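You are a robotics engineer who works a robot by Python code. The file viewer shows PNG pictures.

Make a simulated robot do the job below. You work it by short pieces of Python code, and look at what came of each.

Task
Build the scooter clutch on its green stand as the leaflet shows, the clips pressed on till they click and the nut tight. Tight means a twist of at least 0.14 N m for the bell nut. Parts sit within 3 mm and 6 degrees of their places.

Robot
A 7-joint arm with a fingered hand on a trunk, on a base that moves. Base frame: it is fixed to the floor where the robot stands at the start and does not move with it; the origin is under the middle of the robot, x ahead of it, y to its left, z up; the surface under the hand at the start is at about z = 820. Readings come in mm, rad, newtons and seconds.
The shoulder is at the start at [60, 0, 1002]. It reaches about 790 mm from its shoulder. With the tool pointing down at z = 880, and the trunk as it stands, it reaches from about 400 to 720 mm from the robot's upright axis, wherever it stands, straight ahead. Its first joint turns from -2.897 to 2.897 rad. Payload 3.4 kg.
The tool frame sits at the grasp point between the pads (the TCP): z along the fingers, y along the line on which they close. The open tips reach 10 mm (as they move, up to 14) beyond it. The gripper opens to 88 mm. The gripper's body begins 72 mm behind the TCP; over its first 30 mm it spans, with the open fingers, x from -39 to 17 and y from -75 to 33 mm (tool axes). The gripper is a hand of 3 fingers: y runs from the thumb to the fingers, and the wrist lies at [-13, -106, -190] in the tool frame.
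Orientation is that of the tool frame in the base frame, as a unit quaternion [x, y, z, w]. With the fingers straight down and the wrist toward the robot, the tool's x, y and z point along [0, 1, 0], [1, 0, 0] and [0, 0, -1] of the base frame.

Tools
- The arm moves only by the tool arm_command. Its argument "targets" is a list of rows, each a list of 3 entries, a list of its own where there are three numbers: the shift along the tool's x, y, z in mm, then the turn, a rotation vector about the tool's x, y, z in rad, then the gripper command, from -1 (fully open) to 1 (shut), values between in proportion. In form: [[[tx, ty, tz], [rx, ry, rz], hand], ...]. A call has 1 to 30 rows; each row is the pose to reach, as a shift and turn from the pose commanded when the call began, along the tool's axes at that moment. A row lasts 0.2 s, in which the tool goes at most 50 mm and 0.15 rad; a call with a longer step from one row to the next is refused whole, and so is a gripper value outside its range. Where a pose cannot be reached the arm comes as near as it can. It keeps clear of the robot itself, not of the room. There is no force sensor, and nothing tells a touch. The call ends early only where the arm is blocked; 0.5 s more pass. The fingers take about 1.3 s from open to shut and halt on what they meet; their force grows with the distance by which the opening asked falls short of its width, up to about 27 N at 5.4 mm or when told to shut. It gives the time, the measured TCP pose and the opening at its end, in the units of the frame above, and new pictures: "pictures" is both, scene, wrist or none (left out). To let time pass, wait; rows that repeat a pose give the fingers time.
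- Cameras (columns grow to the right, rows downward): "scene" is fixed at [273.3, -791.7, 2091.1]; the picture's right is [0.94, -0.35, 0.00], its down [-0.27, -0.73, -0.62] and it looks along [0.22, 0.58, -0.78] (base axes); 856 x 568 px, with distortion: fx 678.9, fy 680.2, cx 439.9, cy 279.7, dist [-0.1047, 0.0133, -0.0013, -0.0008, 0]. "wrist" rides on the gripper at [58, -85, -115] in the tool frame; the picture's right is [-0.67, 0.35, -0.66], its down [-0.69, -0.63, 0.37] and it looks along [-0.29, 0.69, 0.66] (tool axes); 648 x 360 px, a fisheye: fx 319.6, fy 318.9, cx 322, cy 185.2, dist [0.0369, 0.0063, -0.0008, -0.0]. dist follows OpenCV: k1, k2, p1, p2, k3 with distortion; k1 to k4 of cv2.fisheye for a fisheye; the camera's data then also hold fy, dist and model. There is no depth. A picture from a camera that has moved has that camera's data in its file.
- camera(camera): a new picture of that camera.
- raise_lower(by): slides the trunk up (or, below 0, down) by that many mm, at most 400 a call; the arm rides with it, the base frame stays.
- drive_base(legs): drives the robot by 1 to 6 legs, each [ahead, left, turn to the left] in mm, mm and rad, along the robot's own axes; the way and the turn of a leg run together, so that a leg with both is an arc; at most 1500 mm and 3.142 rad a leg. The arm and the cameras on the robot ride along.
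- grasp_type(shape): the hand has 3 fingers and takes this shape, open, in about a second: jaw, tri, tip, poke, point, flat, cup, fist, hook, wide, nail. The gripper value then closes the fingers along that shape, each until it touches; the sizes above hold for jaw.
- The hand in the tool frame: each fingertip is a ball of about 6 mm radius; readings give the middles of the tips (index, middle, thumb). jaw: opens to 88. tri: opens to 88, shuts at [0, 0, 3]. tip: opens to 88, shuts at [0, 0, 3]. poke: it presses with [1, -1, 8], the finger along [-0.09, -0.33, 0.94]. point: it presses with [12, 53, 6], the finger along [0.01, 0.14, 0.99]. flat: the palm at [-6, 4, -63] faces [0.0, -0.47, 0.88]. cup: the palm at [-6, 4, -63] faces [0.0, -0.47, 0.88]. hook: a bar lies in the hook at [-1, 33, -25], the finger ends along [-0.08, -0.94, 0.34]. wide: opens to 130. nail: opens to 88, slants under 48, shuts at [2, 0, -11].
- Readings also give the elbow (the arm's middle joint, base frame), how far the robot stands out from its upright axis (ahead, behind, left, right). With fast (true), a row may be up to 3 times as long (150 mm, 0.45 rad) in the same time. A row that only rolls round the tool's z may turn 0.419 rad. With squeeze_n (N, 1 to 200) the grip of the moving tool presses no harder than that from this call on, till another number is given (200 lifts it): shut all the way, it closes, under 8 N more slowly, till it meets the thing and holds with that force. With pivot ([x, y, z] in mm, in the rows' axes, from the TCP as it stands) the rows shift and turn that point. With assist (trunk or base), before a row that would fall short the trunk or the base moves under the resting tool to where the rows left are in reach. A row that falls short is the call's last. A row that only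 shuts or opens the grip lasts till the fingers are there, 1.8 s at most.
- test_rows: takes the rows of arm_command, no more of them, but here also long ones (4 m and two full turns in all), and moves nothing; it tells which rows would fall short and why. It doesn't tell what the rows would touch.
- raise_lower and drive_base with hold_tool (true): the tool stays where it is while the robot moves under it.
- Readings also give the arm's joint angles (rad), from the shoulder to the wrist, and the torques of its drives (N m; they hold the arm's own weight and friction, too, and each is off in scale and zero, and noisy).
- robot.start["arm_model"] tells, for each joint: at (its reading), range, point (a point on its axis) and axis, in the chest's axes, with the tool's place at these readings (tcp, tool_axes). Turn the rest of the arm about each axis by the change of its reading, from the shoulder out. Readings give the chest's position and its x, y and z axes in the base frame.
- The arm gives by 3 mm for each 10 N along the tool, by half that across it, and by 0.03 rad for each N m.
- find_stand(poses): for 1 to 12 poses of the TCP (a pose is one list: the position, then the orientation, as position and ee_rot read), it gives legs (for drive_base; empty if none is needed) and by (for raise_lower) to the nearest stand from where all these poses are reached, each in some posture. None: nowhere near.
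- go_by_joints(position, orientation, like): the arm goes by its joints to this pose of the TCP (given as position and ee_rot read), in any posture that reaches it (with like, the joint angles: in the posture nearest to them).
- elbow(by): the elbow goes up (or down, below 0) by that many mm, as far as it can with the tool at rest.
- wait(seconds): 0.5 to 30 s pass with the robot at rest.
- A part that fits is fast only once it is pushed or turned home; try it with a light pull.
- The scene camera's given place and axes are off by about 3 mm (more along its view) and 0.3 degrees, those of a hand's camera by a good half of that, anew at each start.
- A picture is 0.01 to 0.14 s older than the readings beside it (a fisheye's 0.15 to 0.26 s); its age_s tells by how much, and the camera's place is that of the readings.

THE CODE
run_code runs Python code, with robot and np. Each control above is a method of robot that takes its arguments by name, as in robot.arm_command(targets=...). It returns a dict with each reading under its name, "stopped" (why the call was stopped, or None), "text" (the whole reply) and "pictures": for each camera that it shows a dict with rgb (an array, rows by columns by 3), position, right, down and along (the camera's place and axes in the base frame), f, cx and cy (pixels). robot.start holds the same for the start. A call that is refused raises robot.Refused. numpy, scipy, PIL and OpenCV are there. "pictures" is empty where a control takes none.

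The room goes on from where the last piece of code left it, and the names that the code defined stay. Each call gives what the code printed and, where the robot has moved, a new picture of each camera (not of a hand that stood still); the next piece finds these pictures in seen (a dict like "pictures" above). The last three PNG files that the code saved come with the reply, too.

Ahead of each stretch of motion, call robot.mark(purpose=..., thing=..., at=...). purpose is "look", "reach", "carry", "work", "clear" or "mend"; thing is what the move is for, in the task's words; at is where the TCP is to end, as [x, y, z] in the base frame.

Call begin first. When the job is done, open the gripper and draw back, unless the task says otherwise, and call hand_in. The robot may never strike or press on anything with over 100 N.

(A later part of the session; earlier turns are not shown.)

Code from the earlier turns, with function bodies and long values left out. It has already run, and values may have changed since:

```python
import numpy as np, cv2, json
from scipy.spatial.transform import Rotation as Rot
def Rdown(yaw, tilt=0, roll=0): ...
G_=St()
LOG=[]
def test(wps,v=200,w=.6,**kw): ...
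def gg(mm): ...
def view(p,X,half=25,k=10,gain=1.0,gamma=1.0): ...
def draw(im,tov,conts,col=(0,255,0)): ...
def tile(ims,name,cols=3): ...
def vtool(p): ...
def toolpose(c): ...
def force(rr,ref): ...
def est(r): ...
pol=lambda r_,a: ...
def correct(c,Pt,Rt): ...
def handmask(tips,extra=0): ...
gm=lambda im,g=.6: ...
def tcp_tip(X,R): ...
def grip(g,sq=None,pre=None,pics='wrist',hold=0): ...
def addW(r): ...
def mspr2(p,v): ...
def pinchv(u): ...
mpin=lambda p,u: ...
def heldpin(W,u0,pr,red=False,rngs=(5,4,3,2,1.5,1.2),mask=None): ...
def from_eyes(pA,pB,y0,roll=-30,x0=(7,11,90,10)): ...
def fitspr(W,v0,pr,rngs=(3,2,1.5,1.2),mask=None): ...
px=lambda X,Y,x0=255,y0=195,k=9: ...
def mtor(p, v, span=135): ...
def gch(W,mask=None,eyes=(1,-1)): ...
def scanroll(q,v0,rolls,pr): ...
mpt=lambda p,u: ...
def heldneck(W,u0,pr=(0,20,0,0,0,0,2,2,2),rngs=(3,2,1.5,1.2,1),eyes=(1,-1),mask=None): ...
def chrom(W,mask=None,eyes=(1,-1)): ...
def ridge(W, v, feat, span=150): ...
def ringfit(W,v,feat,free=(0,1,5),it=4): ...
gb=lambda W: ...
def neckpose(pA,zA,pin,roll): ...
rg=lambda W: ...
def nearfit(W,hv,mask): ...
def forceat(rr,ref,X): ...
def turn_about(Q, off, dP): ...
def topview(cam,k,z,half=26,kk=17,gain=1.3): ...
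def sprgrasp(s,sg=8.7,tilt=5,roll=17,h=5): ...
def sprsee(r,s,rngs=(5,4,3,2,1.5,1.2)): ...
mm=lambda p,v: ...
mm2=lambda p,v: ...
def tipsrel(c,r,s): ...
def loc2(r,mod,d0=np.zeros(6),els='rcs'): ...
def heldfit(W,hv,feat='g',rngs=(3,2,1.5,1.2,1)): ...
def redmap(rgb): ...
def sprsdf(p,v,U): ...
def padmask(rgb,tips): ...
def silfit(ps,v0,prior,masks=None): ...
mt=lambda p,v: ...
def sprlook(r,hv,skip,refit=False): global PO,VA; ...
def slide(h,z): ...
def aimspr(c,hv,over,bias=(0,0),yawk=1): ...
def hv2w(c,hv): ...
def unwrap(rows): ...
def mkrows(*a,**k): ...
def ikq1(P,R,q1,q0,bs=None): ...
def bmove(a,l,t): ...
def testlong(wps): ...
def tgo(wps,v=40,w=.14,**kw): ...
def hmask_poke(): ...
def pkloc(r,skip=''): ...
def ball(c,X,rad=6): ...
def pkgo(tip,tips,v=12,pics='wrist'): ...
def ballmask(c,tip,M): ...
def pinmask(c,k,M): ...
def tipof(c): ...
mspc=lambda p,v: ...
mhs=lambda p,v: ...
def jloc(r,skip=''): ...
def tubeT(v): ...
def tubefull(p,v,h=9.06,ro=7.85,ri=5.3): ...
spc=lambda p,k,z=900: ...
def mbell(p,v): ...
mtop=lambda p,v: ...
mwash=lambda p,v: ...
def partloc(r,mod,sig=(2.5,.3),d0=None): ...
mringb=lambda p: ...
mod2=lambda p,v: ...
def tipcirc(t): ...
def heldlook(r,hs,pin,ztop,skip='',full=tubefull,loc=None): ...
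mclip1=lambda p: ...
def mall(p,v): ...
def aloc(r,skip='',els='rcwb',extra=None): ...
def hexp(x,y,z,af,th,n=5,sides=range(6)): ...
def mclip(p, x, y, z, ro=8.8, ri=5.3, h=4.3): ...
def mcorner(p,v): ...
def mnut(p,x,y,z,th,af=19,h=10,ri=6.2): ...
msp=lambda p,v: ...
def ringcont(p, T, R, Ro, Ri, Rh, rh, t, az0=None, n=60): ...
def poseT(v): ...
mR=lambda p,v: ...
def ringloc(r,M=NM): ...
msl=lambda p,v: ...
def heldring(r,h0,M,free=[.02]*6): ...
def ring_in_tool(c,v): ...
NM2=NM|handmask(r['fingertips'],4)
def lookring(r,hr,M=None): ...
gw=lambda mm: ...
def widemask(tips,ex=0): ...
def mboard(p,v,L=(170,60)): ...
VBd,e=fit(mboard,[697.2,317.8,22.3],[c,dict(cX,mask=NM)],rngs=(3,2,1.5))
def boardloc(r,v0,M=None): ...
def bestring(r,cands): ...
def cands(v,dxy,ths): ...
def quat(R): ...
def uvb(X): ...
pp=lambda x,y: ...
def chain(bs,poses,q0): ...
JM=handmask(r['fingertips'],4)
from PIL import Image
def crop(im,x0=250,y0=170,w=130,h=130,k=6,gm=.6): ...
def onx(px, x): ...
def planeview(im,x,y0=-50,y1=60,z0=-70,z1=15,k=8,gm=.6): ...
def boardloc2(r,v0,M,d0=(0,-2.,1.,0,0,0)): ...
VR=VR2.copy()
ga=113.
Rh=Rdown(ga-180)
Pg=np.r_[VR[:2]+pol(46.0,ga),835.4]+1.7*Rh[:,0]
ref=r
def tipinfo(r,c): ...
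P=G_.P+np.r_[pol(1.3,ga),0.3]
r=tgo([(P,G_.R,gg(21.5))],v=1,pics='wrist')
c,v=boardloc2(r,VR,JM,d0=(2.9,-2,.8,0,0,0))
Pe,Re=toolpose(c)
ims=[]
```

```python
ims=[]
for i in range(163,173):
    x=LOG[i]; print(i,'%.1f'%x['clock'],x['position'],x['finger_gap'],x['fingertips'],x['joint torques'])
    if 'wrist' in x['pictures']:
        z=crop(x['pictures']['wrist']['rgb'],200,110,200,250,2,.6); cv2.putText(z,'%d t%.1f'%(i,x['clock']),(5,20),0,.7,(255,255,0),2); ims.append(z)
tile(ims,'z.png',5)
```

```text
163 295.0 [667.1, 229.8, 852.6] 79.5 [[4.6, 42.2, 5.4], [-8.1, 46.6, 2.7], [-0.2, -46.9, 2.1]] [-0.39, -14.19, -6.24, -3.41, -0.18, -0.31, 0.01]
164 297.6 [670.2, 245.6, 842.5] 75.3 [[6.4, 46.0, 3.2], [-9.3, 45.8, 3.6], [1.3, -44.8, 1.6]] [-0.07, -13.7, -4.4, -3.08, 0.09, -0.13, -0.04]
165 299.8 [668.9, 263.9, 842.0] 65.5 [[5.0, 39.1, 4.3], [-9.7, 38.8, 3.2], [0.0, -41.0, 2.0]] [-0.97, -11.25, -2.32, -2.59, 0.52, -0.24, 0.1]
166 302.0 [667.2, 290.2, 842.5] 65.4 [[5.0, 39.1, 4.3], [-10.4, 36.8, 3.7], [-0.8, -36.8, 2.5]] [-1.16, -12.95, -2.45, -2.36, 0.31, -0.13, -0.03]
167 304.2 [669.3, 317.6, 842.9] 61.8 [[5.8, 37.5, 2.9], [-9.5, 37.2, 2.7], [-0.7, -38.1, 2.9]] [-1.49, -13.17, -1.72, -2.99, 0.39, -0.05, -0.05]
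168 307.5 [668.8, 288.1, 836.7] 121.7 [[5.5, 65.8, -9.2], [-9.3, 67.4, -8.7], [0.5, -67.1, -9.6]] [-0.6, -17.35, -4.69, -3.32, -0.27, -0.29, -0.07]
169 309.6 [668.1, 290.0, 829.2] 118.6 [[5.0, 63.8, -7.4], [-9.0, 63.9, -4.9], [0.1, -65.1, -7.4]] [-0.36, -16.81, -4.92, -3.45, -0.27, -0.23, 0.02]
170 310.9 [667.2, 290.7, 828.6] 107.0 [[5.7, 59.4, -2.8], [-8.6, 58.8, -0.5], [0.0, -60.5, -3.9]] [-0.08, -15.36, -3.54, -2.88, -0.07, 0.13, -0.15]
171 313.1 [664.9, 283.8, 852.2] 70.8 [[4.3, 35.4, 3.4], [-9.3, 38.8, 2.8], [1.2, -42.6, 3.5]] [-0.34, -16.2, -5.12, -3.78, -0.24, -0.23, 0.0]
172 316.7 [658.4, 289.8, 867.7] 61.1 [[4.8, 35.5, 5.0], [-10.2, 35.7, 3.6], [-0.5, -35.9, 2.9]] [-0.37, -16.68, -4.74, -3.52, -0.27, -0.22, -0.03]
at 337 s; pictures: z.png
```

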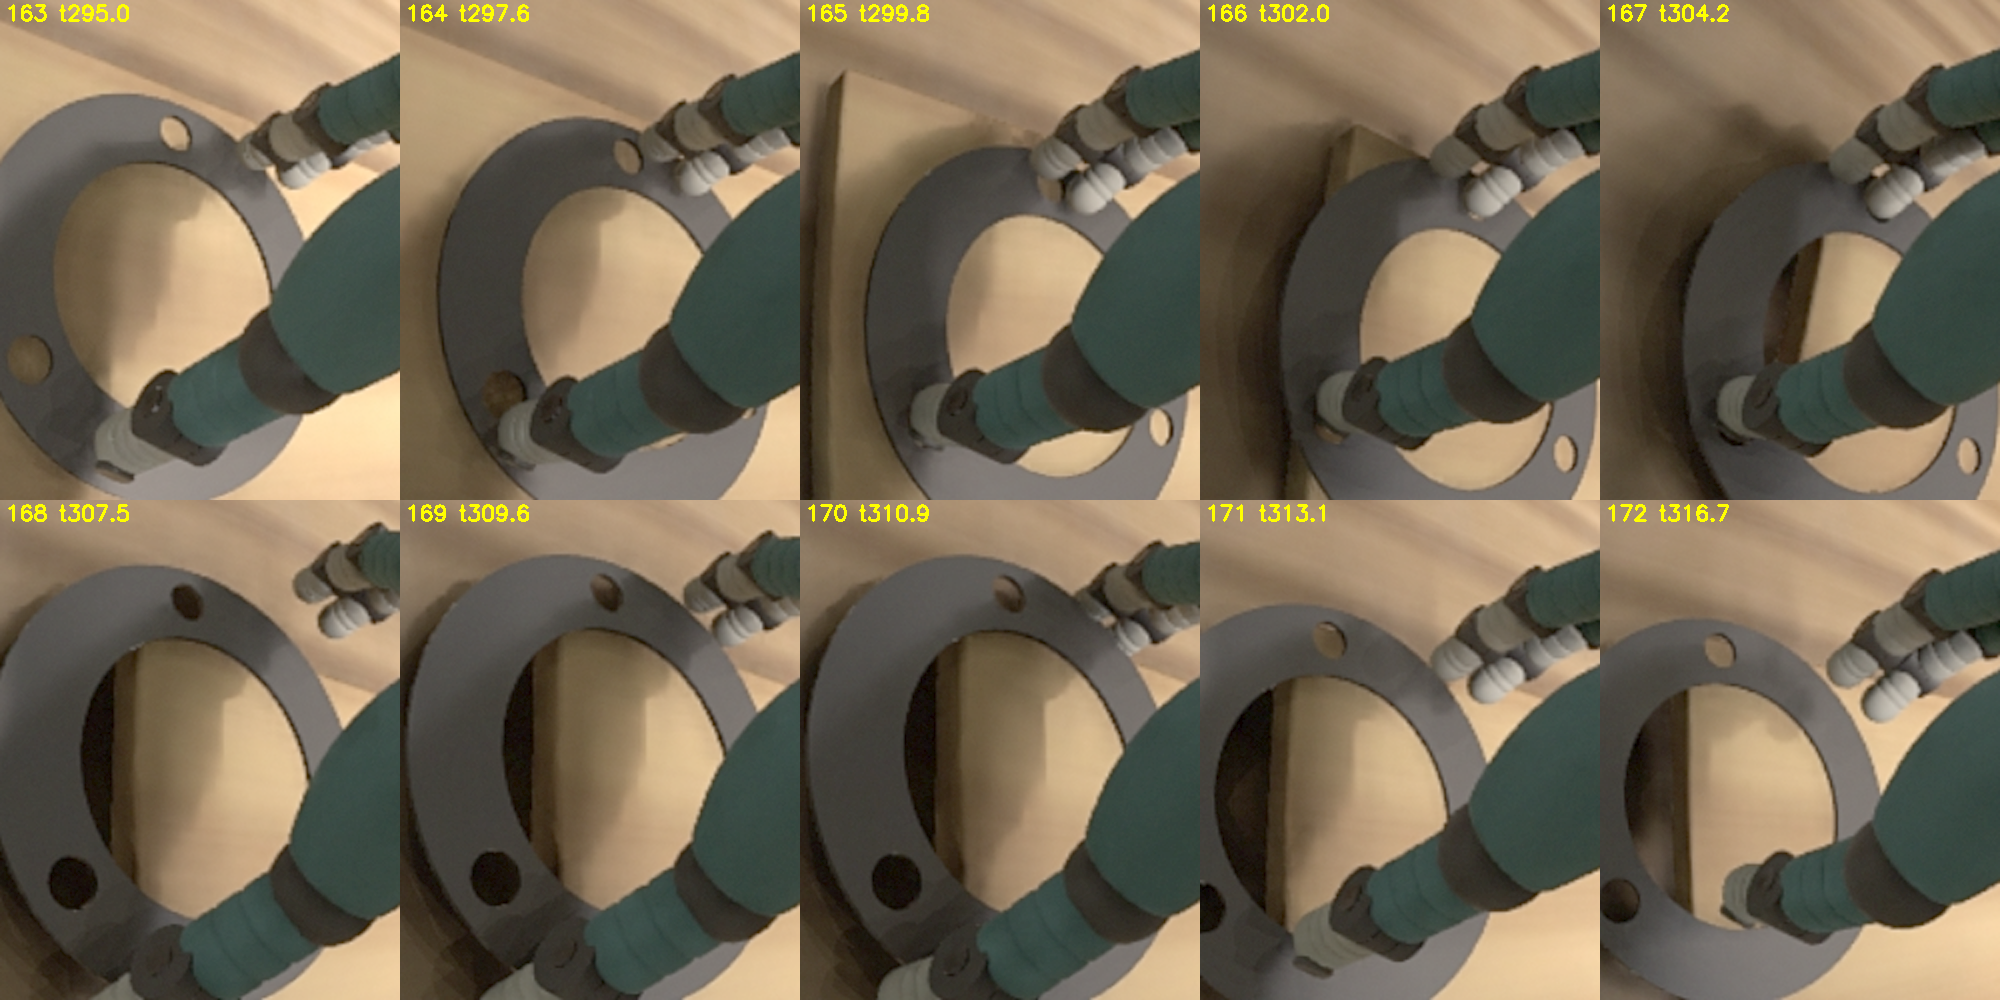

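```python
VR=v.copy(); print(VR)
Rg=Rdown(ga-180,-1)
Pg=np.r_[VR[:2]+pol(45.1,ga),836.0]+1.8*Rh[:,0]
P,R=correct(c,Pg+[0,0,1.5],Rg)
print(P-G_.P)
r=tgo([(P,R,gg(25))],v=2,w=.045,pics='wrist')
print(force(r,ref))
c,v=boardloc2(r,VR,JM,d0=(2,-2,.8,0,0,0)); Pe,Re=toolpose(c); print(Pe-Pg,Rot.from_matrix(Re@Rg.T).as_rotvec()*57.3)
q,hv=lookring(r,ring_in_tool(c,v),JM)
```

```text
[656.62 285.26 833.28  28.56   0.    -0.01  55.45  35.15  45.58   5.45   1.47]
[-0.49  0.49 -0.7 ]
NOT MOVED: would fall short: row 3, 4 (row 3: the arm is stretched; short by 3.0 mm and 0.052 rad; no clear posture reaches the last pose from here; it does with the base 100.0 mm ahead and 0.0 to the left; it does with the tool turned by [0.489, -0.192, 0.0] rad about the base axes; with assist the robot looks for a place from which the rows are in reach)
fingertips at the last pose, as now bent (base frame): [[649.0, 317.0, 830.0], [636.0, 312.0, 831.0], [631.0, 347.0, 831.0]]
Traceback (most recent call last):
  File "code275", line 7, in <module>
    print(force(r,ref))
          ~~~~~^^^^^^^
  File "code30", line 14, in force
    q=np.array(rr['joint angles']);x,Rx,ps,ax=fk(q);J=np.cross(ax,(x-ps)/1000)
               ~~^^^^^^^^^^^^^^^^
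TypeError: 'NoneType' object is not subscriptable
at 337 s; pictures: scene, wrist
```

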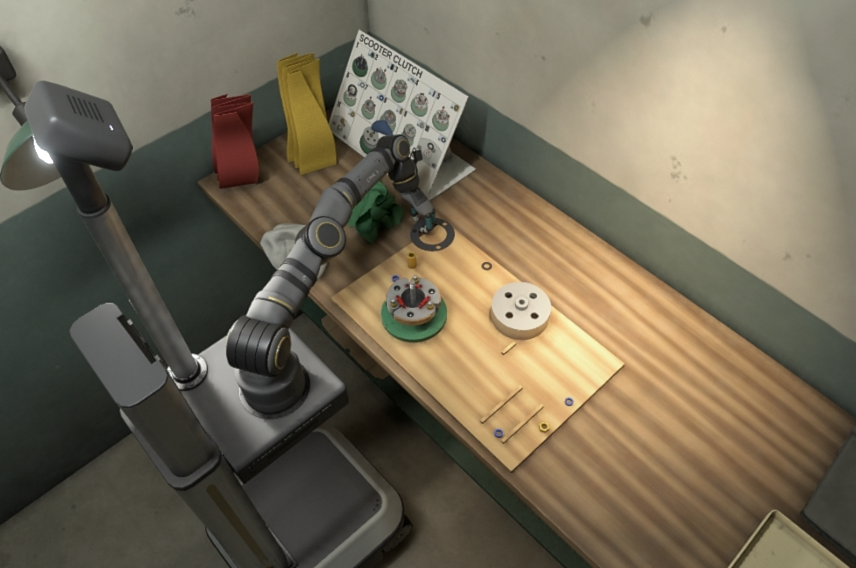

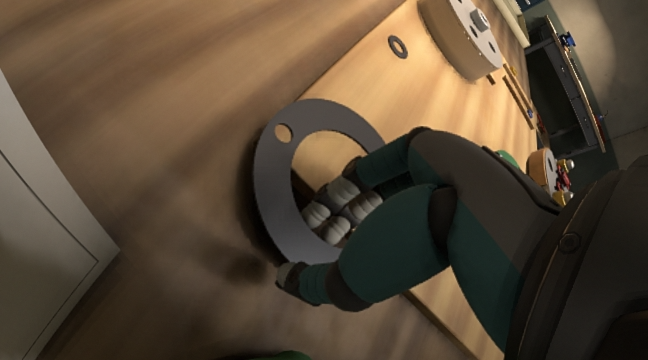

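```python
ga=125.
Rh=Rdown(ga-180); Rg=Rdown(ga-180,-1)
Pg=np.r_[VR[:2]+pol(45.7,ga),836.0]+1.8*Rh[:,0]
tipsO=np.array([[5,18.3,3.2],[-9.5,18.3,3.2],[0,-19,2.6]])
tp=Pg+tipsO@Rg.T; print(Pg,np.linalg.norm(tp[:,:2]-VR[:2],axis=1),(tp[:,:2]-VBd[:2])@pol(1,112.6),tp[:,2])
P,R=correct(c,Pg+[0,0,2.6],Rg)
print(P-G_.P, test([(P,R,gg(24.8))],v=3,w=.06))
```

```text
[631.88 323.72 836.  ] [28.29 28.52 64.77] [12.15  9.03 47.49] [832.48 832.48 833.73]
[-9.26 -3.26  0.4 ] every row is in reach
fingertips at the last pose, as now bent (base frame): [[643.0, 315.0, 831.0], [631.0, 308.0, 832.0], [619.0, 341.0, 832.0]]
at 337 s; pictures: scene, wrist
```

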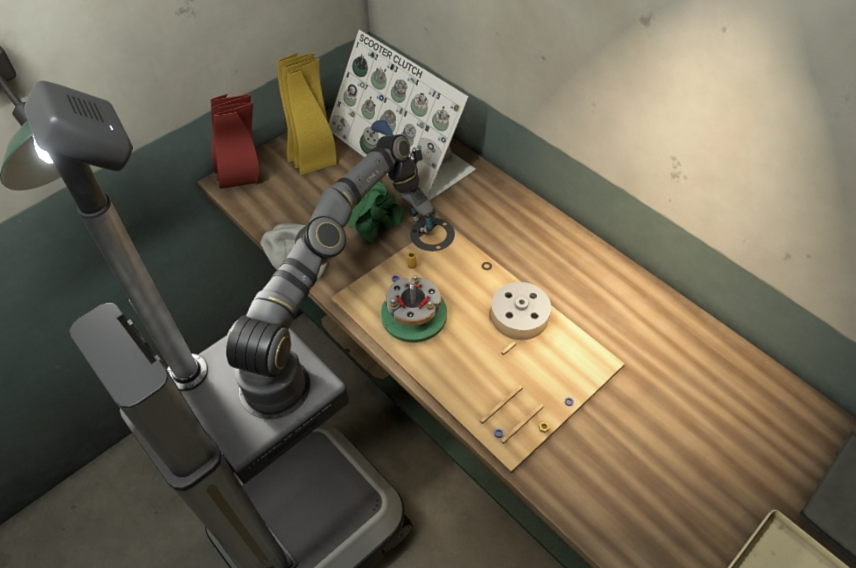

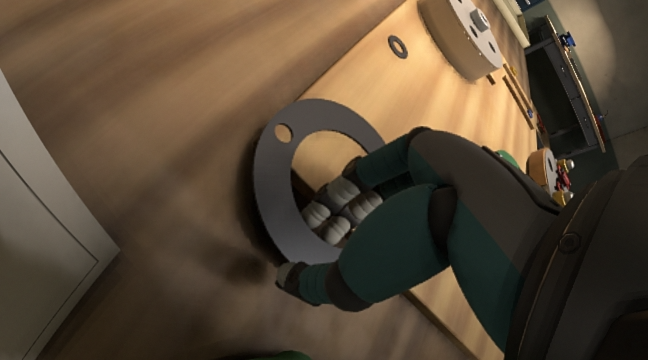

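```python
r=tgo([(G_.P+np.r_[pol(.8,113),2.6],G_.R,gg(24.8)),(P,R,gg(24.8))],v=3,w=.06,pics='wrist')
print(force(r,ref))
c,v=boardloc2(r,VR,JM,d0=(0,-2,1,0,0,0)); Pe,Re=toolpose(c); print(Pe-Pg,Rot.from_matrix(Re@Rg.T).as_rotvec()*57.3)
q,hv=lookring(r,ring_in_tool(c,v),JM)
```

```text
t 339.0 aim [628.69 326.23 836.85] est-aim [-0.69  0.86 -0.78] rerr [ 0.18  0.09 -0.35] gap 24.5 None
   tips [[5.1, 17.5, 3.8], [-8.5, 18.5, 4.0], [0.2, -19.6, 2.2]] q [-0.798, 1.278, -0.995, 0.782, 0.319, 1.408, 1.628] tau [0.54, -14.62, -5.56, -2.59, -0.4, 0.0, 0.02]
[-1.37  1.6   1.52]
loc [-1.14 -1.61 -0.58 -0.1   0.05 -0.08] [0.21] [626.62 323.26 836.67] ring [651.93 282.69 833.28  28.69] uv -55.27584950144714 -16.795347961406684 tips z [-0.8  -1.02  1.63]
[-5.26 -0.46  0.67] [ 0.23  0.15 -0.53]
ring [46.76 -1.95 -1.5  84.38  0.33 -0.87] 53.135219804485615 far/near [[102.2, -2.0, -0.7], [-8.6, -2.0, -2.3]]
at 339 s; pictures: scene, wrist, b.png
```

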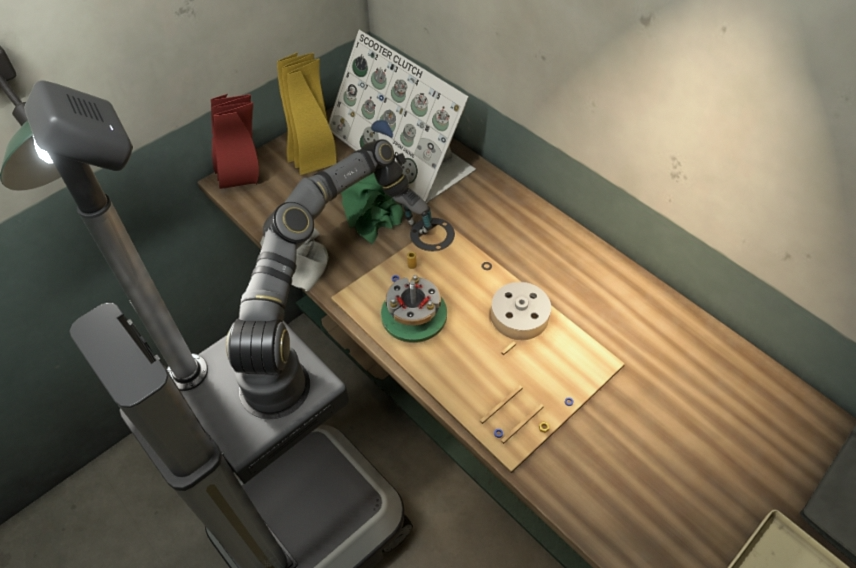

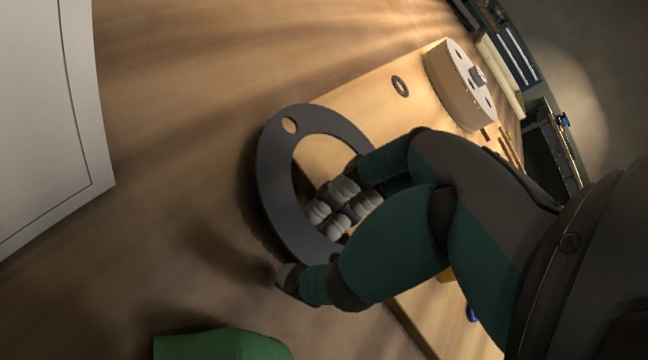

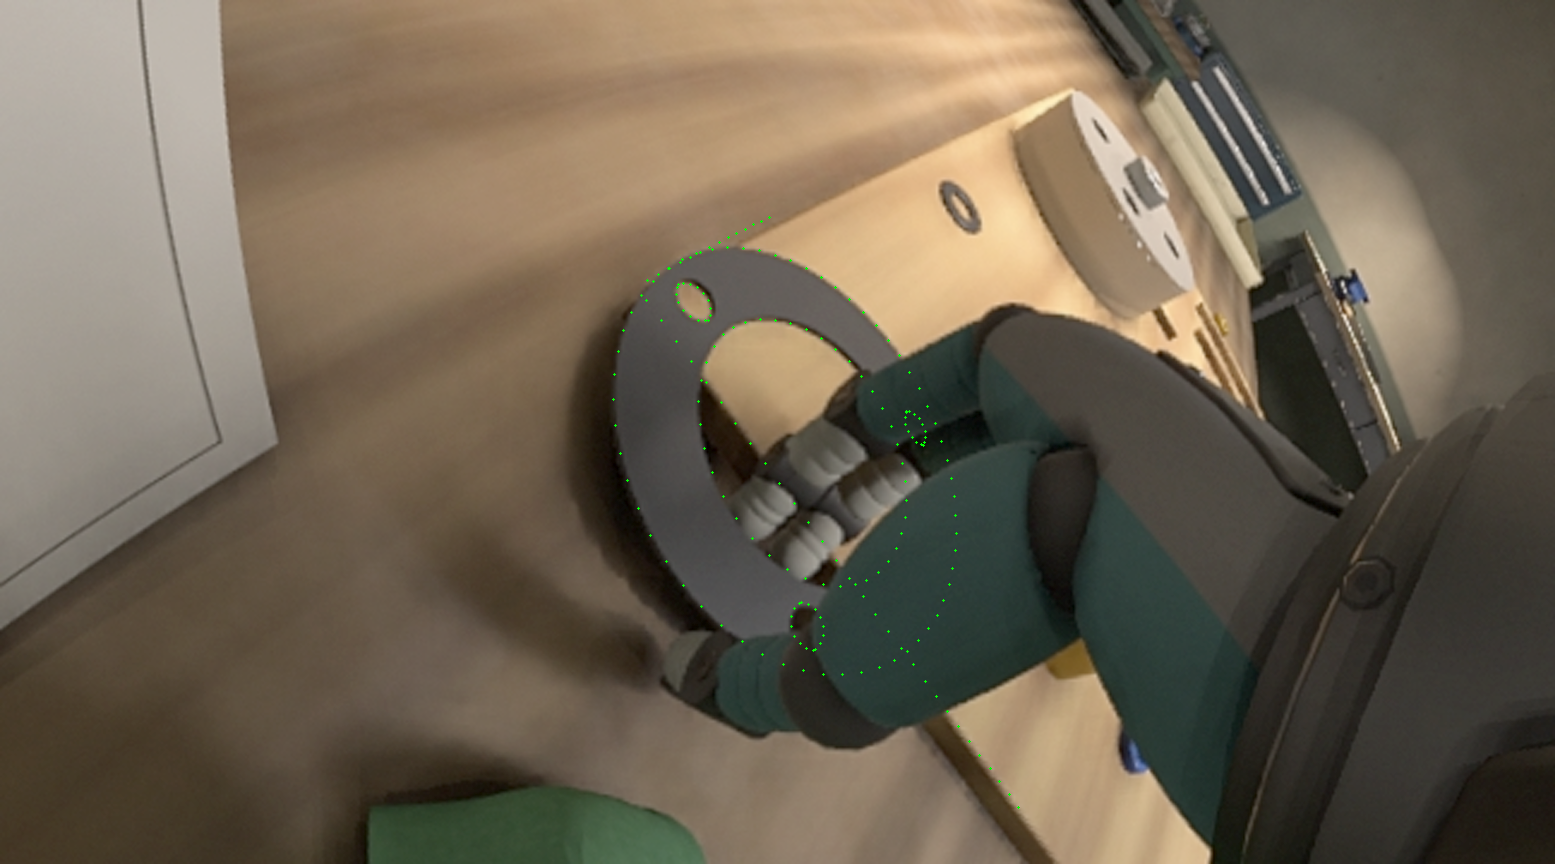

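```python
r=grip(1,sq=6,hold=1)
q,hv=lookring(r,np.r_[hv[0]-2,hv[1:6]],JM)
print(force(r,ref))
Image.fromarray(np.hstack([crop(LOG[-2]['pictures']['wrist']['rgb']),crop(r['W']['rgb'])])).save('z.png')
```

```text
t 340.0 gap 15.7 tips [[5.5, 12.7, 4.1], [-9.2, 14.0, 3.1], [0.6, -15.5, 2.5]] None
ring [43.94 -2.49 -0.98 83.69 -0.19 -1.04] 53.7136902990044 far/near [[99.3, -2.5, 0.0], [-11.5, -2.5, -2.0]]
[-0.83  0.72 -0.87]
at 340 s; pictures: scene, wrist, z.png
```

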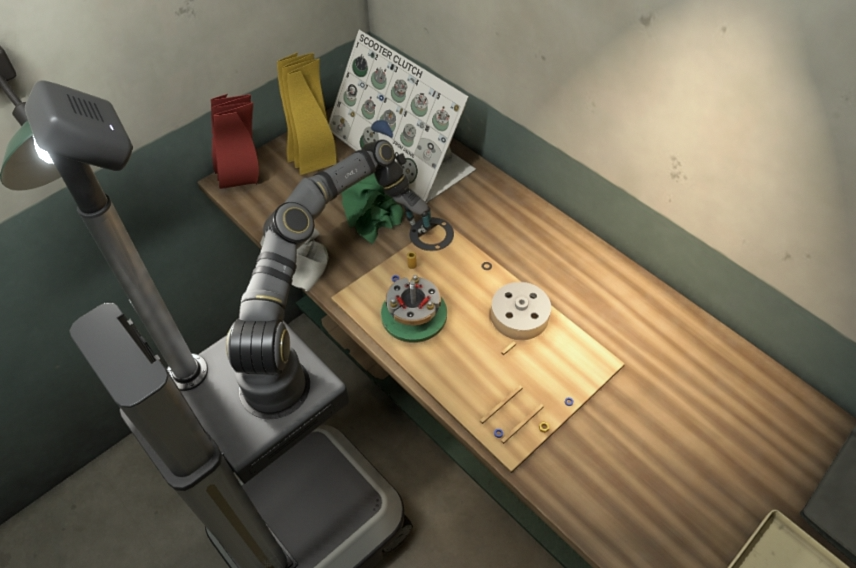

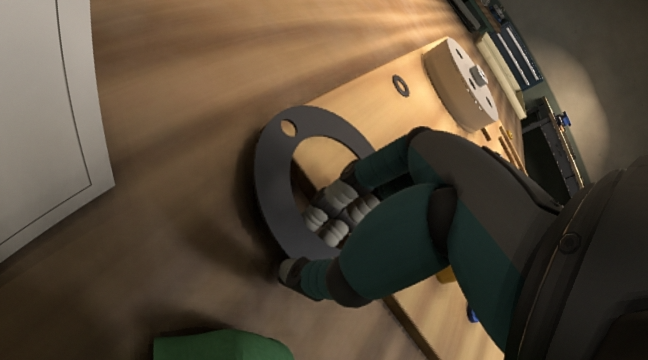

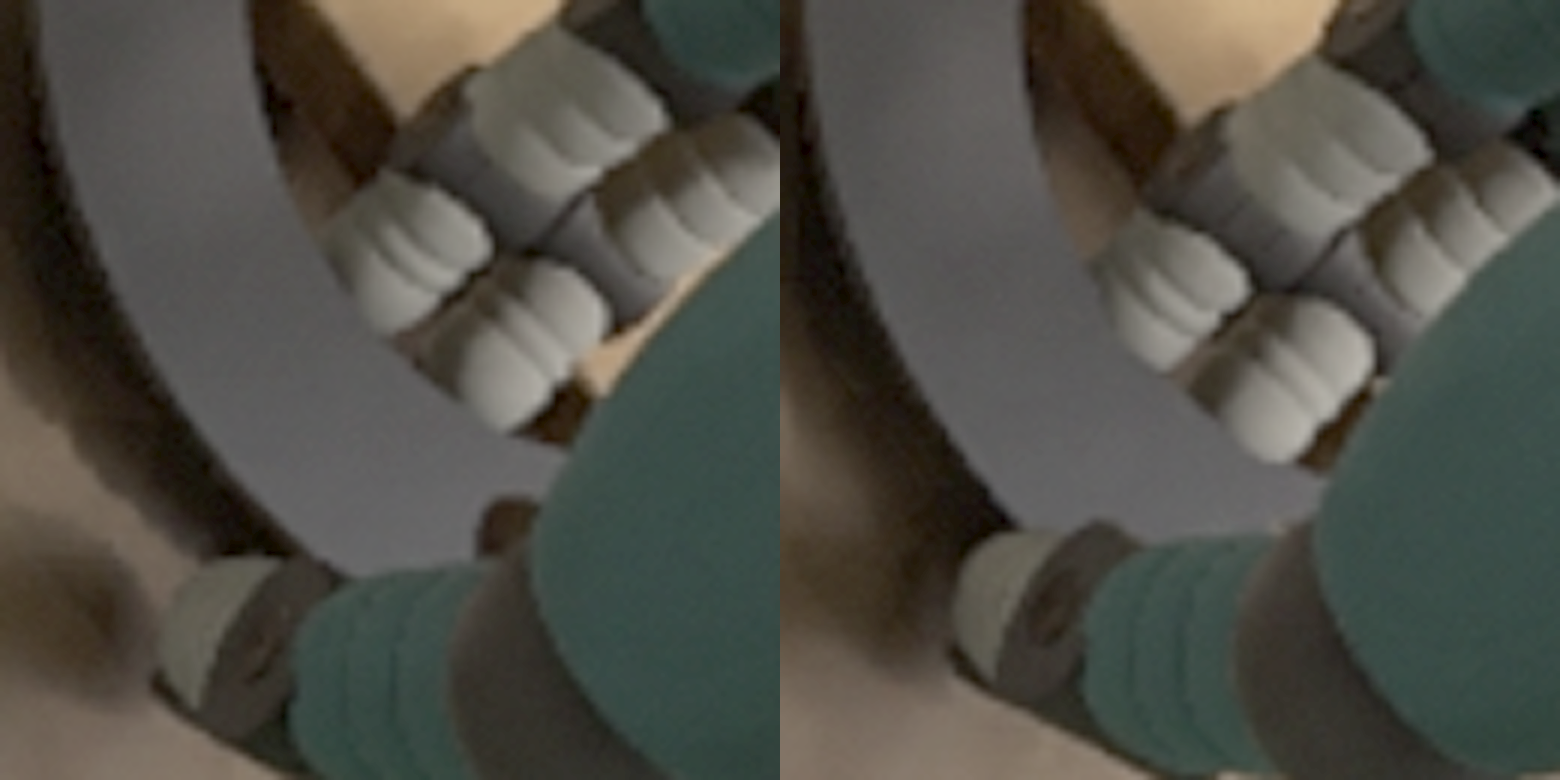

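```python
def rollabout(Ft,deg,dP=(0,0,0)):
    # negative deg: fingers lower than the thumb
    R=G_.R@Rot.from_euler('x',-deg,degrees=True).as_matrix(); Ft=np.array(Ft,float)
    return G_.P+G_.R@Ft-R@Ft+np.array(dP),R
P,R=rollabout([-2,13.4,3.4],-9,(0,0,.7)); print(P-G_.P,R[:,1])
robot.mark(purpose='mend',thing='side plate',at=[float(x) for x in P])
r=tgo([(P,R,1)],v=3,w=.04,pics='wrist')
h=hv[:6].copy(); h[5]-=6; h[2]+=5
q,hv2=lookring(r,h,JM)
print(force(r,ref))
Image.fromarray(np.hstack([crop(LOG[-2]['pictures']['wrist']['rgb']),crop(r['W']['rgb'])])).save('z.png')
```

```text
[ 0.42 -0.61  2.74] [ 0.56 -0.81 -0.18]
t 342.0 aim [628.83 325.96 839.28] est-aim [ 0.16  0.7  -1.37] rerr [ 0.23  0.08 -0.41] gap 14.7 None
   tips [[4.5, 8.9, 3.5], [-9.1, 11.6, 2.7], [1.2, -9.3, 0.6]] q [-0.754, 1.199, -0.932, 0.85, 0.391, 1.361, 1.555] tau [-0.14, -15.53, -5.62, -3.07, -0.34, -0.15, -0.08]
ring [47.85 -0.51 10.33 85.15  0.21 -2.64] 41.84871067314145 far/near [[103.2, -0.5, 12.9], [-7.5, -0.5, 7.8]]
[-0.9   0.51  0.18]
at 342 s; pictures: scene, wrist, z.png
```

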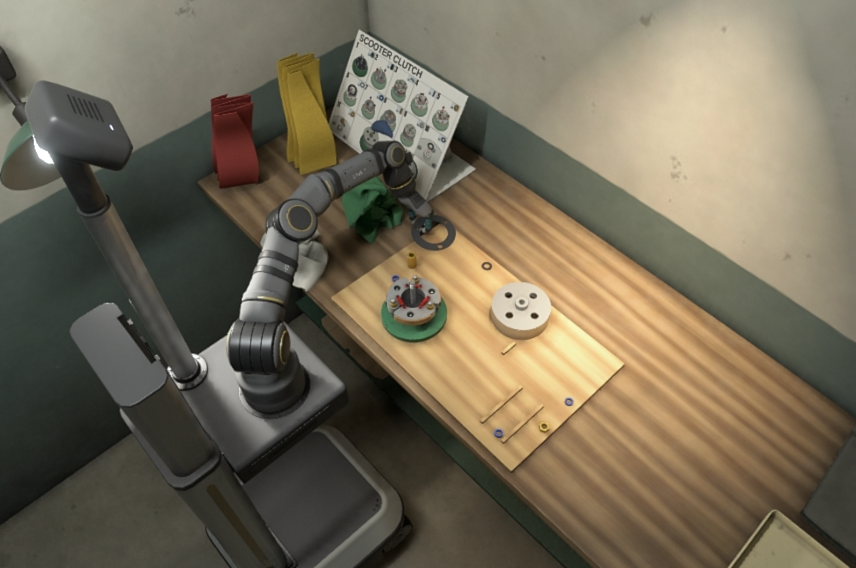

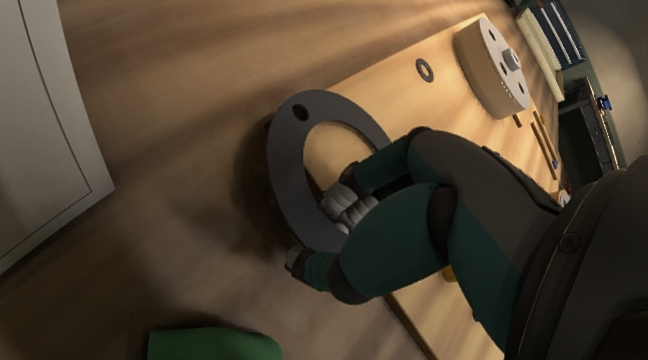

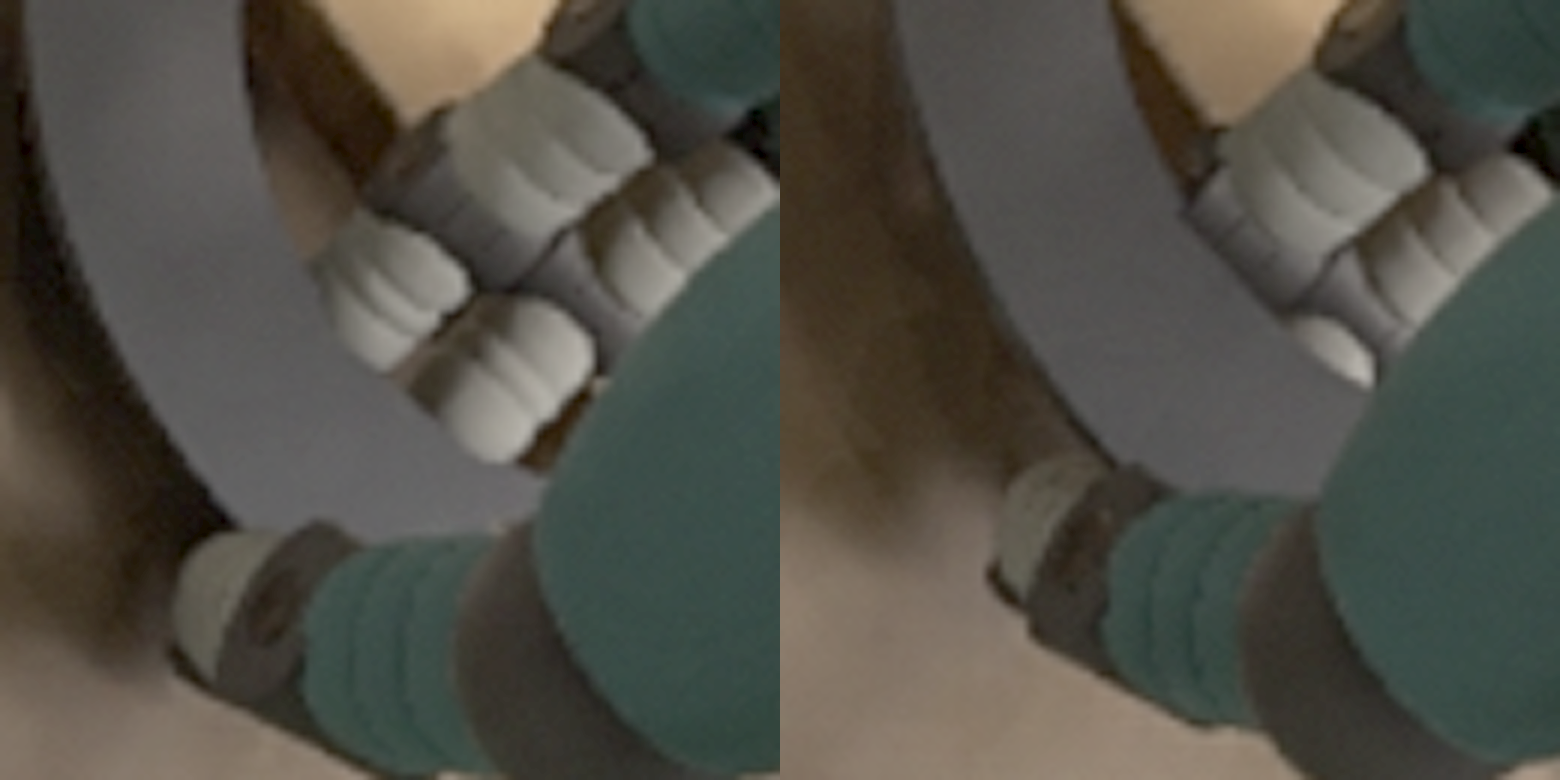

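```python
robot.mark(purpose='carry',thing='side plate',at=[float(x) for x in G_.P+[0,0,8]])
r=tgo([(G_.P+[0,0,8],G_.R,1)],v=2.5,pics='wrist')
q,hv3=lookring(r,hv2,JM)
print(force(r,ref))
Image.fromarray(np.hstack([crop(LOG[-2]['pictures']['wrist']['rgb']),crop(r['W']['rgb'])])).save('z.png')
```

```text
t 344.1 aim [628.9  326.24 846.73] est-aim [ 0.88  1.11 -1.81] rerr [-0.04 -0.14 -0.14] gap 9.8 None
   tips [[5.0, 7.9, 2.6], [-9.0, 9.4, 2.0], [-0.1, -7.9, 0.6]] q [-0.75, 1.19, -0.934, 0.834, 0.386, 1.382, 1.553] tau [-0.44, -16.02, -5.68, -3.34, -0.3, -0.13, -0.01]
ring [48.83  1.    6.28 86.94 -0.48  2.58] 35.733531056391996 far/near [[104.2, 1.0, 3.8], [-6.5, 1.0, 8.8]]
[-0.65  0.12 -0.7 ]
at 344 s; pictures: scene, wrist, z.png
```

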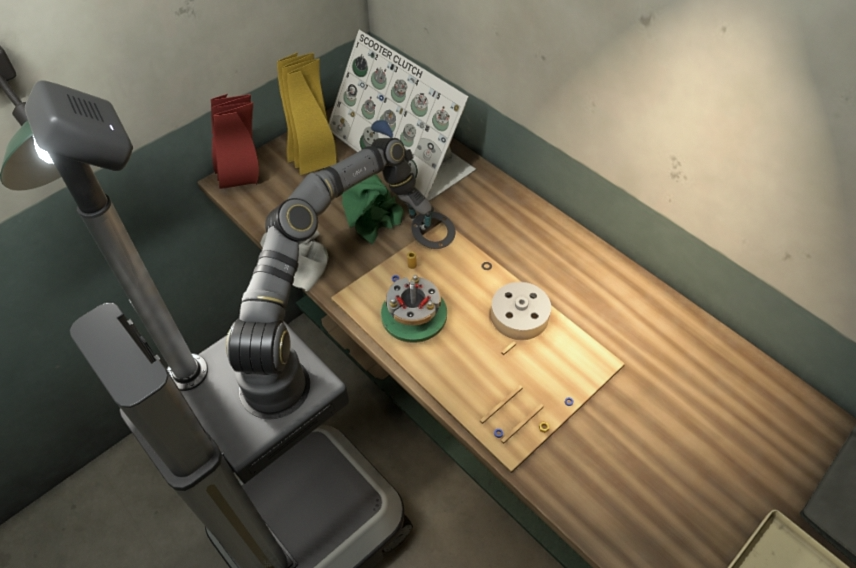

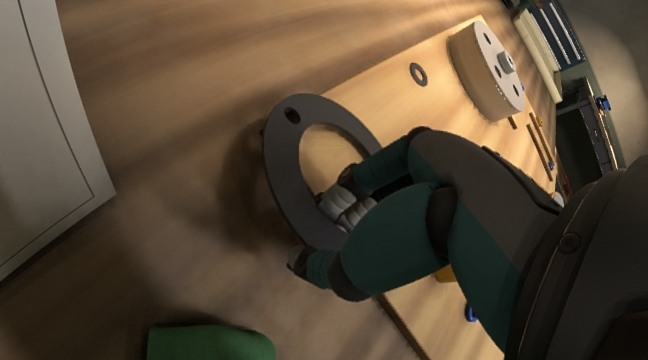

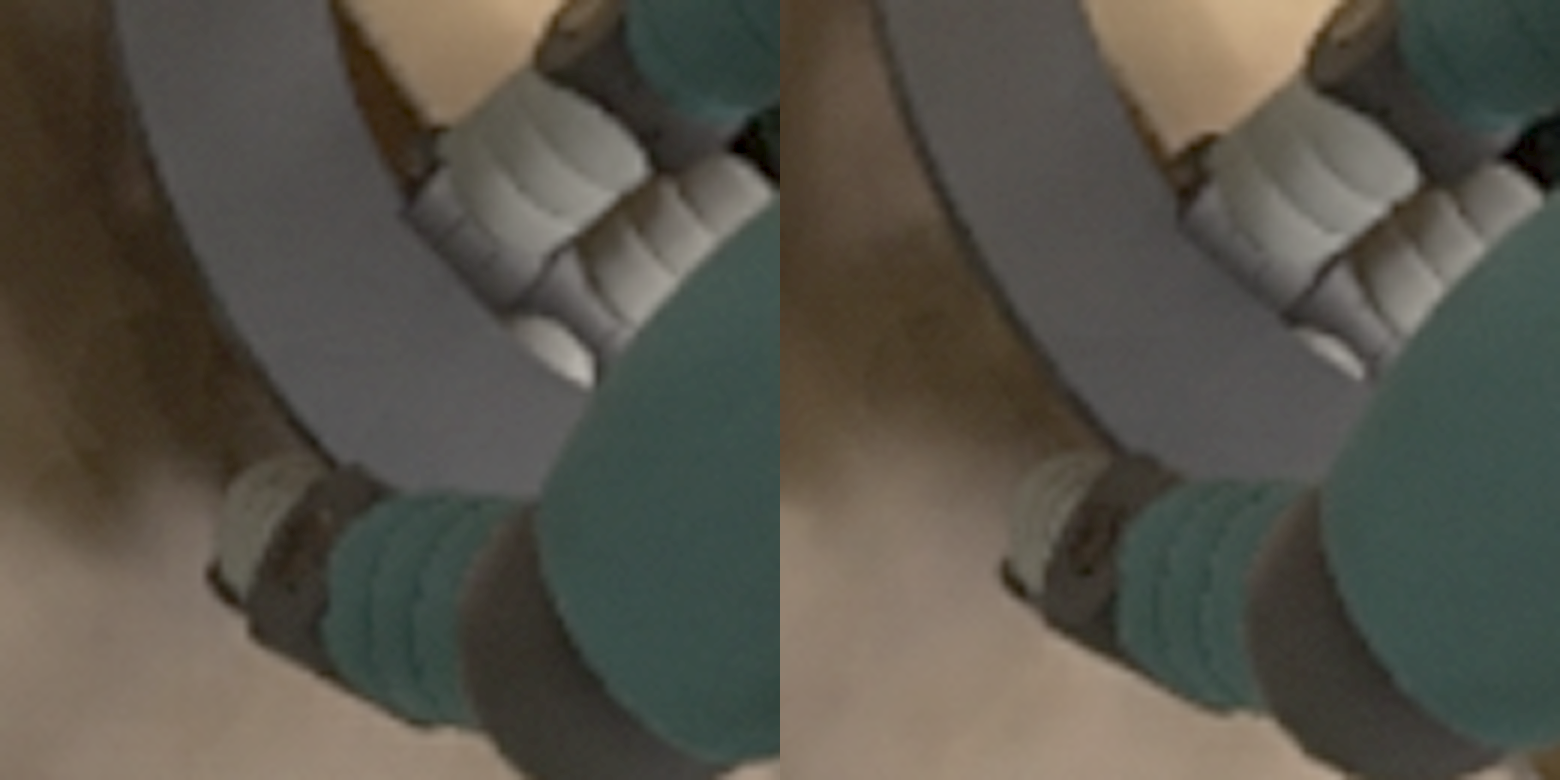

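```python
def tview(x,X=(5,0,10),half=35,k=11,v=None,gamma=.5):
    q=vtool(x['W']); im,tov,topx=view(q,X,half=half,k=k,gamma=gamma)
    t=np.array(x['fingertips']); tw=np.c_[t[:,1],t[:,0],-t[:,2]]
    for p_,X_ in zip(tov(tw),tw):
        D=np.linalg.norm(np.array(X)-q['position'])/np.linalg.norm(X_-q['position'])
        cv2.circle(im,(int(p_[0]),int(p_[1])),int(6*k*D),(255,0,0),1)
    if v is not None: draw(im,tov,mR(q,v))
    return im
Image.fromarray(np.hstack([tview(LOG[-3],v=hv),tview(LOG[-1],v=hv3)])).save('z.png')
S=robot.camera(camera='scene')['pictures']['scene']['rgb']
Image.fromarray(crop(S,385,175,90,90,9,.7)).save('s.png')
```

```text
at 344 s; pictures: z.png, s.png
```

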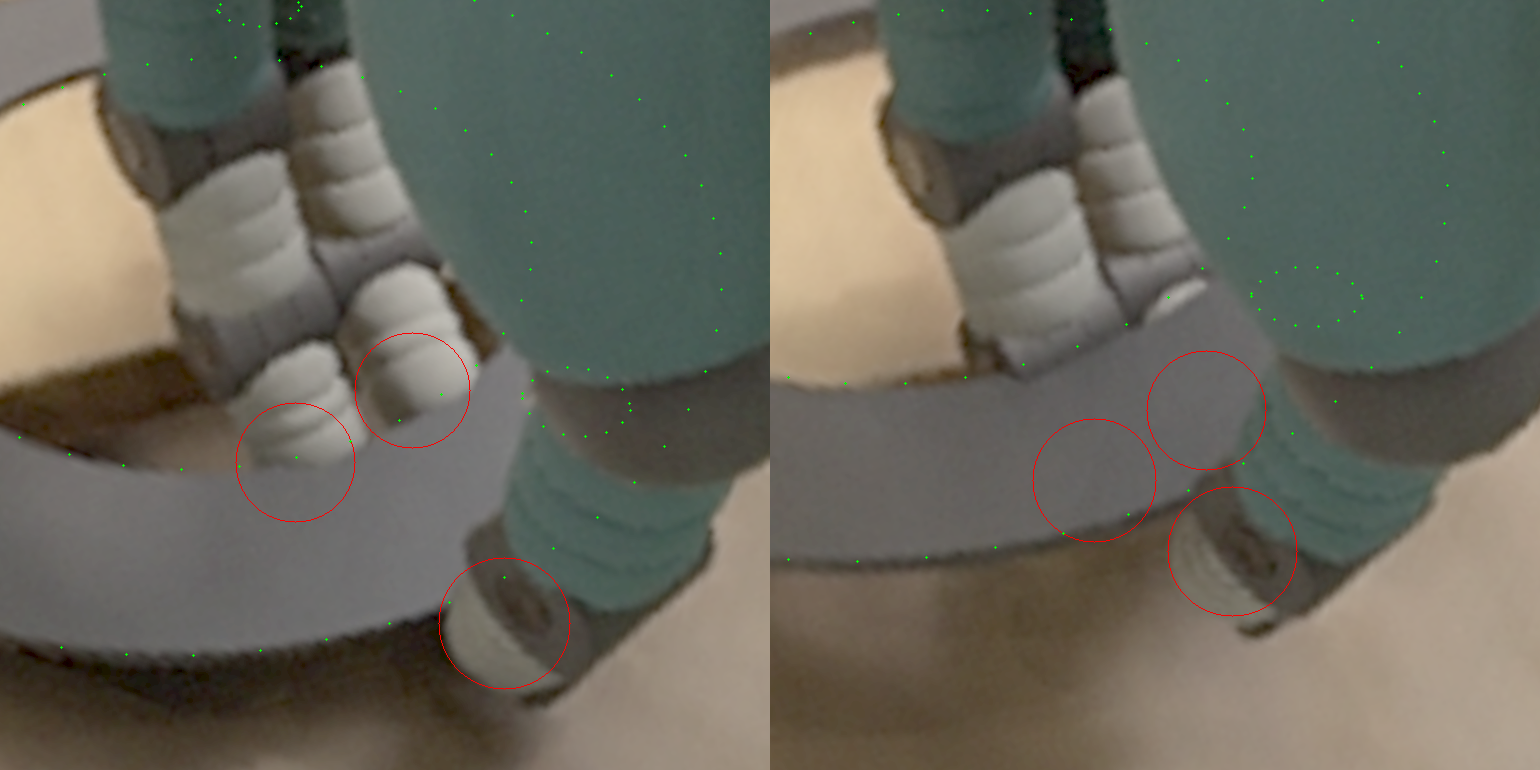

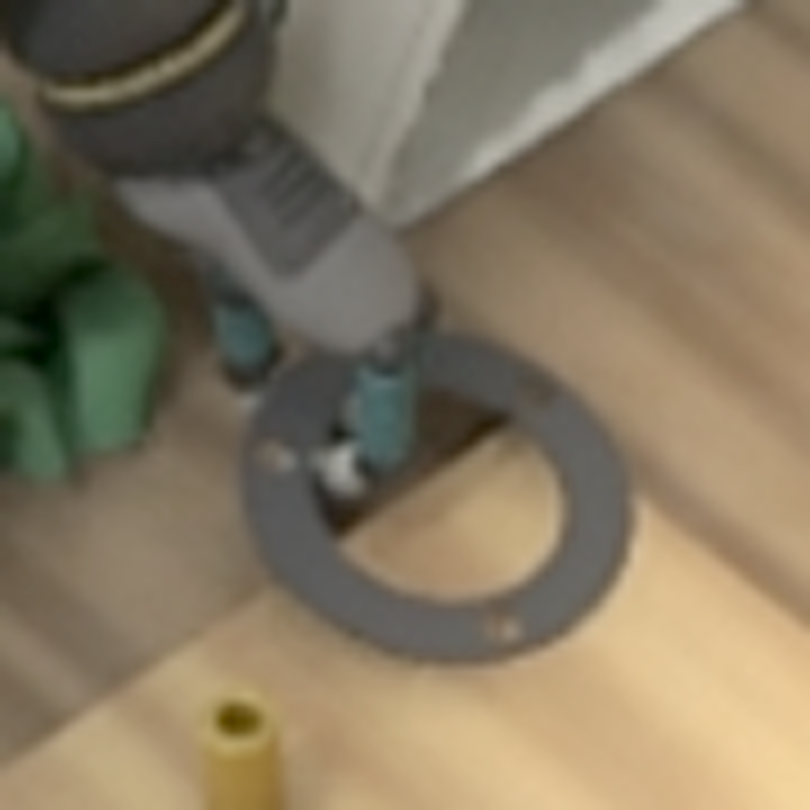

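```python
r=tgo([(G_.P+[0,0,9],G_.R,1)],v=2.5,pics='wrist')
JM2=handmask([[5,14,3],[-9,14,3],[0,-9,1]],1)
q,hv4=lookring(r,hv3,JM2)
print(force(r,ref))
Image.fromarray(np.hstack([tview(LOG[-2],v=hv3),tview(LOG[-1],v=hv4)])).save('z.png')
```

```text
t 345.9 aim [629.25 326.69 855.  ] est-aim [-1.12  0.71  0.01] rerr [-0.02 -0.08 -0.09] gap 7.4 None
   tips [[5.6, 7.1, 3.5], [-8.6, 8.2, 2.7], [-0.1, -7.9, 0.6]] q [-0.75, 1.175, -0.937, 0.829, 0.379, 1.398, 1.548] tau [-0.5, -15.94, -5.64, -3.32, -0.28, -0.1, -0.01]
ring [43.62  3.15  4.89 87.96 -1.82  9.32] 44.79835961610874 far/near [[98.3, 3.0, -4.1], [-11.0, 3.3, 13.9]]
[-0.5   0.13 -0.61]
at 346 s; pictures: scene, wrist, z.png
```

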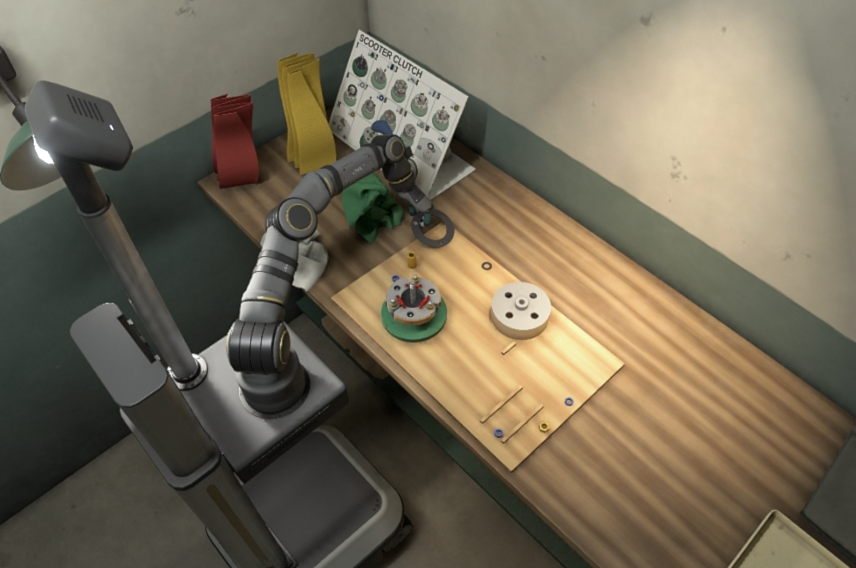

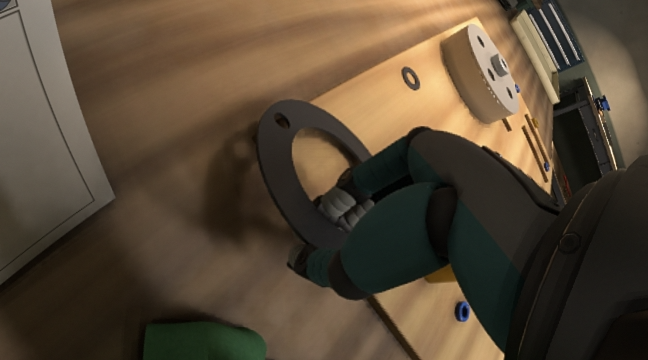

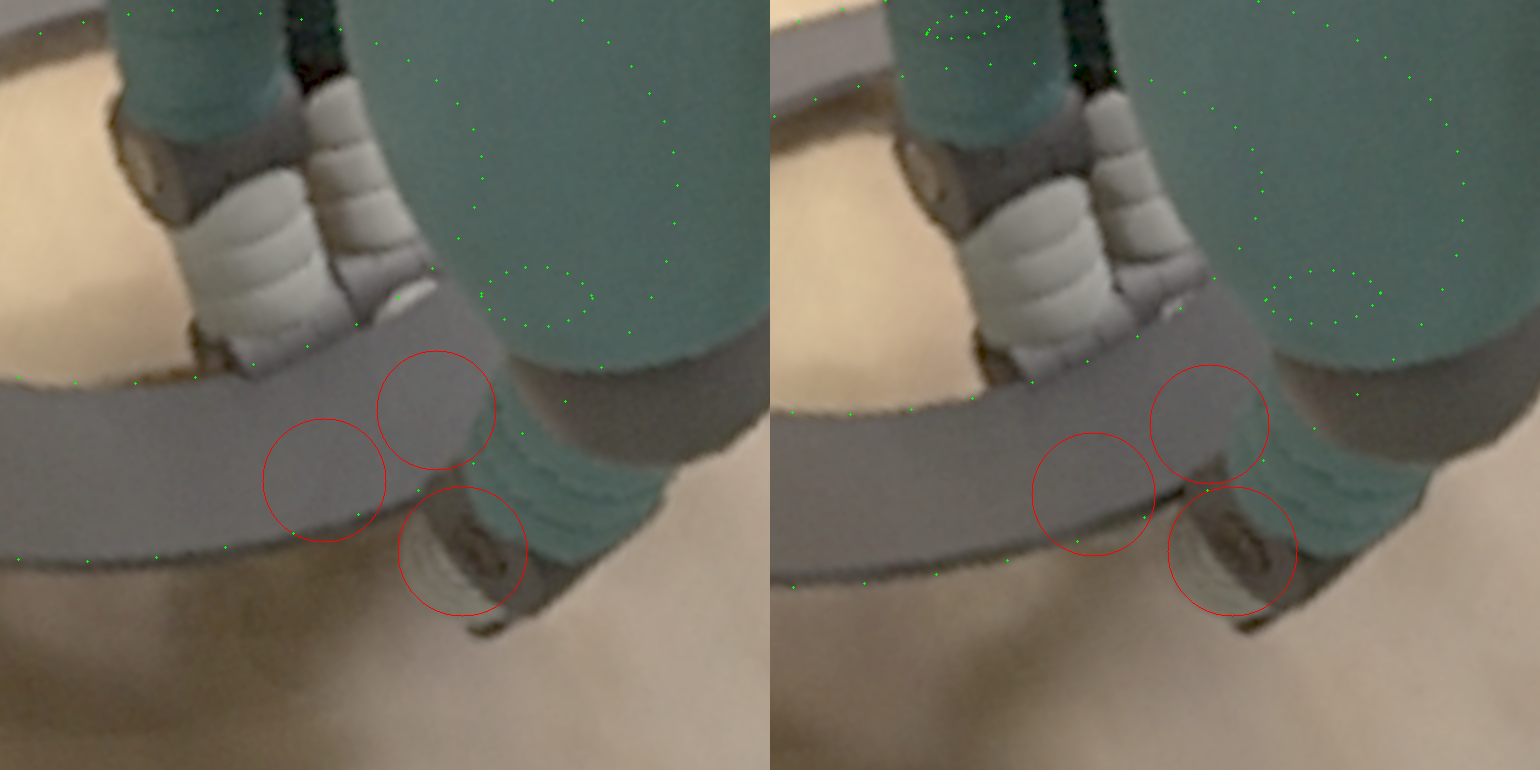

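```python
def t2w(P,R,X): return P+(np.array(X,float)@(R@Rdown(0).T).T)
FOOT=t2w(G_.P,G_.R,[98.3,3,-4.1]); print(FOOT)
dv=pol(1,ga-180)
def arcpose(foot,th,yaw,tilt,L=100.,lat=3.):
    R=Rdown(yaw,tilt); d=pol(1,yaw)
    X=np.r_[foot[:2]-L*np.cos(np.radians(th))*d,foot[2]+L*np.sin(np.radians(th))]
    return X-t2w(np.zeros(3),R,[-.5,lat,12.2]),R
print(arcpose(FOOT,19.3,ga-180,-10)[0],G_.P)
wps=[(*arcpose(FOOT,th,ga-180,tl),1) for th,tl in((28,-8),(38,-6),(48,-4))]
print(test(wps,v=8,w=.05))
wps2=[(*arcpose(FOOT,th,ga-180,tl),1) for th,tl in((58,-2),(68,0),(78,0),(86,0))]
wps2.append((wps2[-1][0]+[0,0,25],wps2[-1][1],1))
print(test(wps+wps2,v=10,w=.05),wps2[-1][0])
```

```text
[685.7  249.57 833.56]
[628.18 326.5  854.51] [628.8  326.97 855.01]
every row is in reach
fingertips at the last pose, as now bent (base frame): [[653.0, 299.0, 892.0], [642.0, 291.0, 893.0], [641.0, 308.0, 895.0]]
every row is in reach
fingertips at the last pose, as now bent (base frame): [[689.0, 249.0, 943.0], [677.0, 241.0, 944.0], [676.0, 259.0, 945.0]] [679.53 253.16 946.11]
at 346 s; pictures: scene, wrist
```

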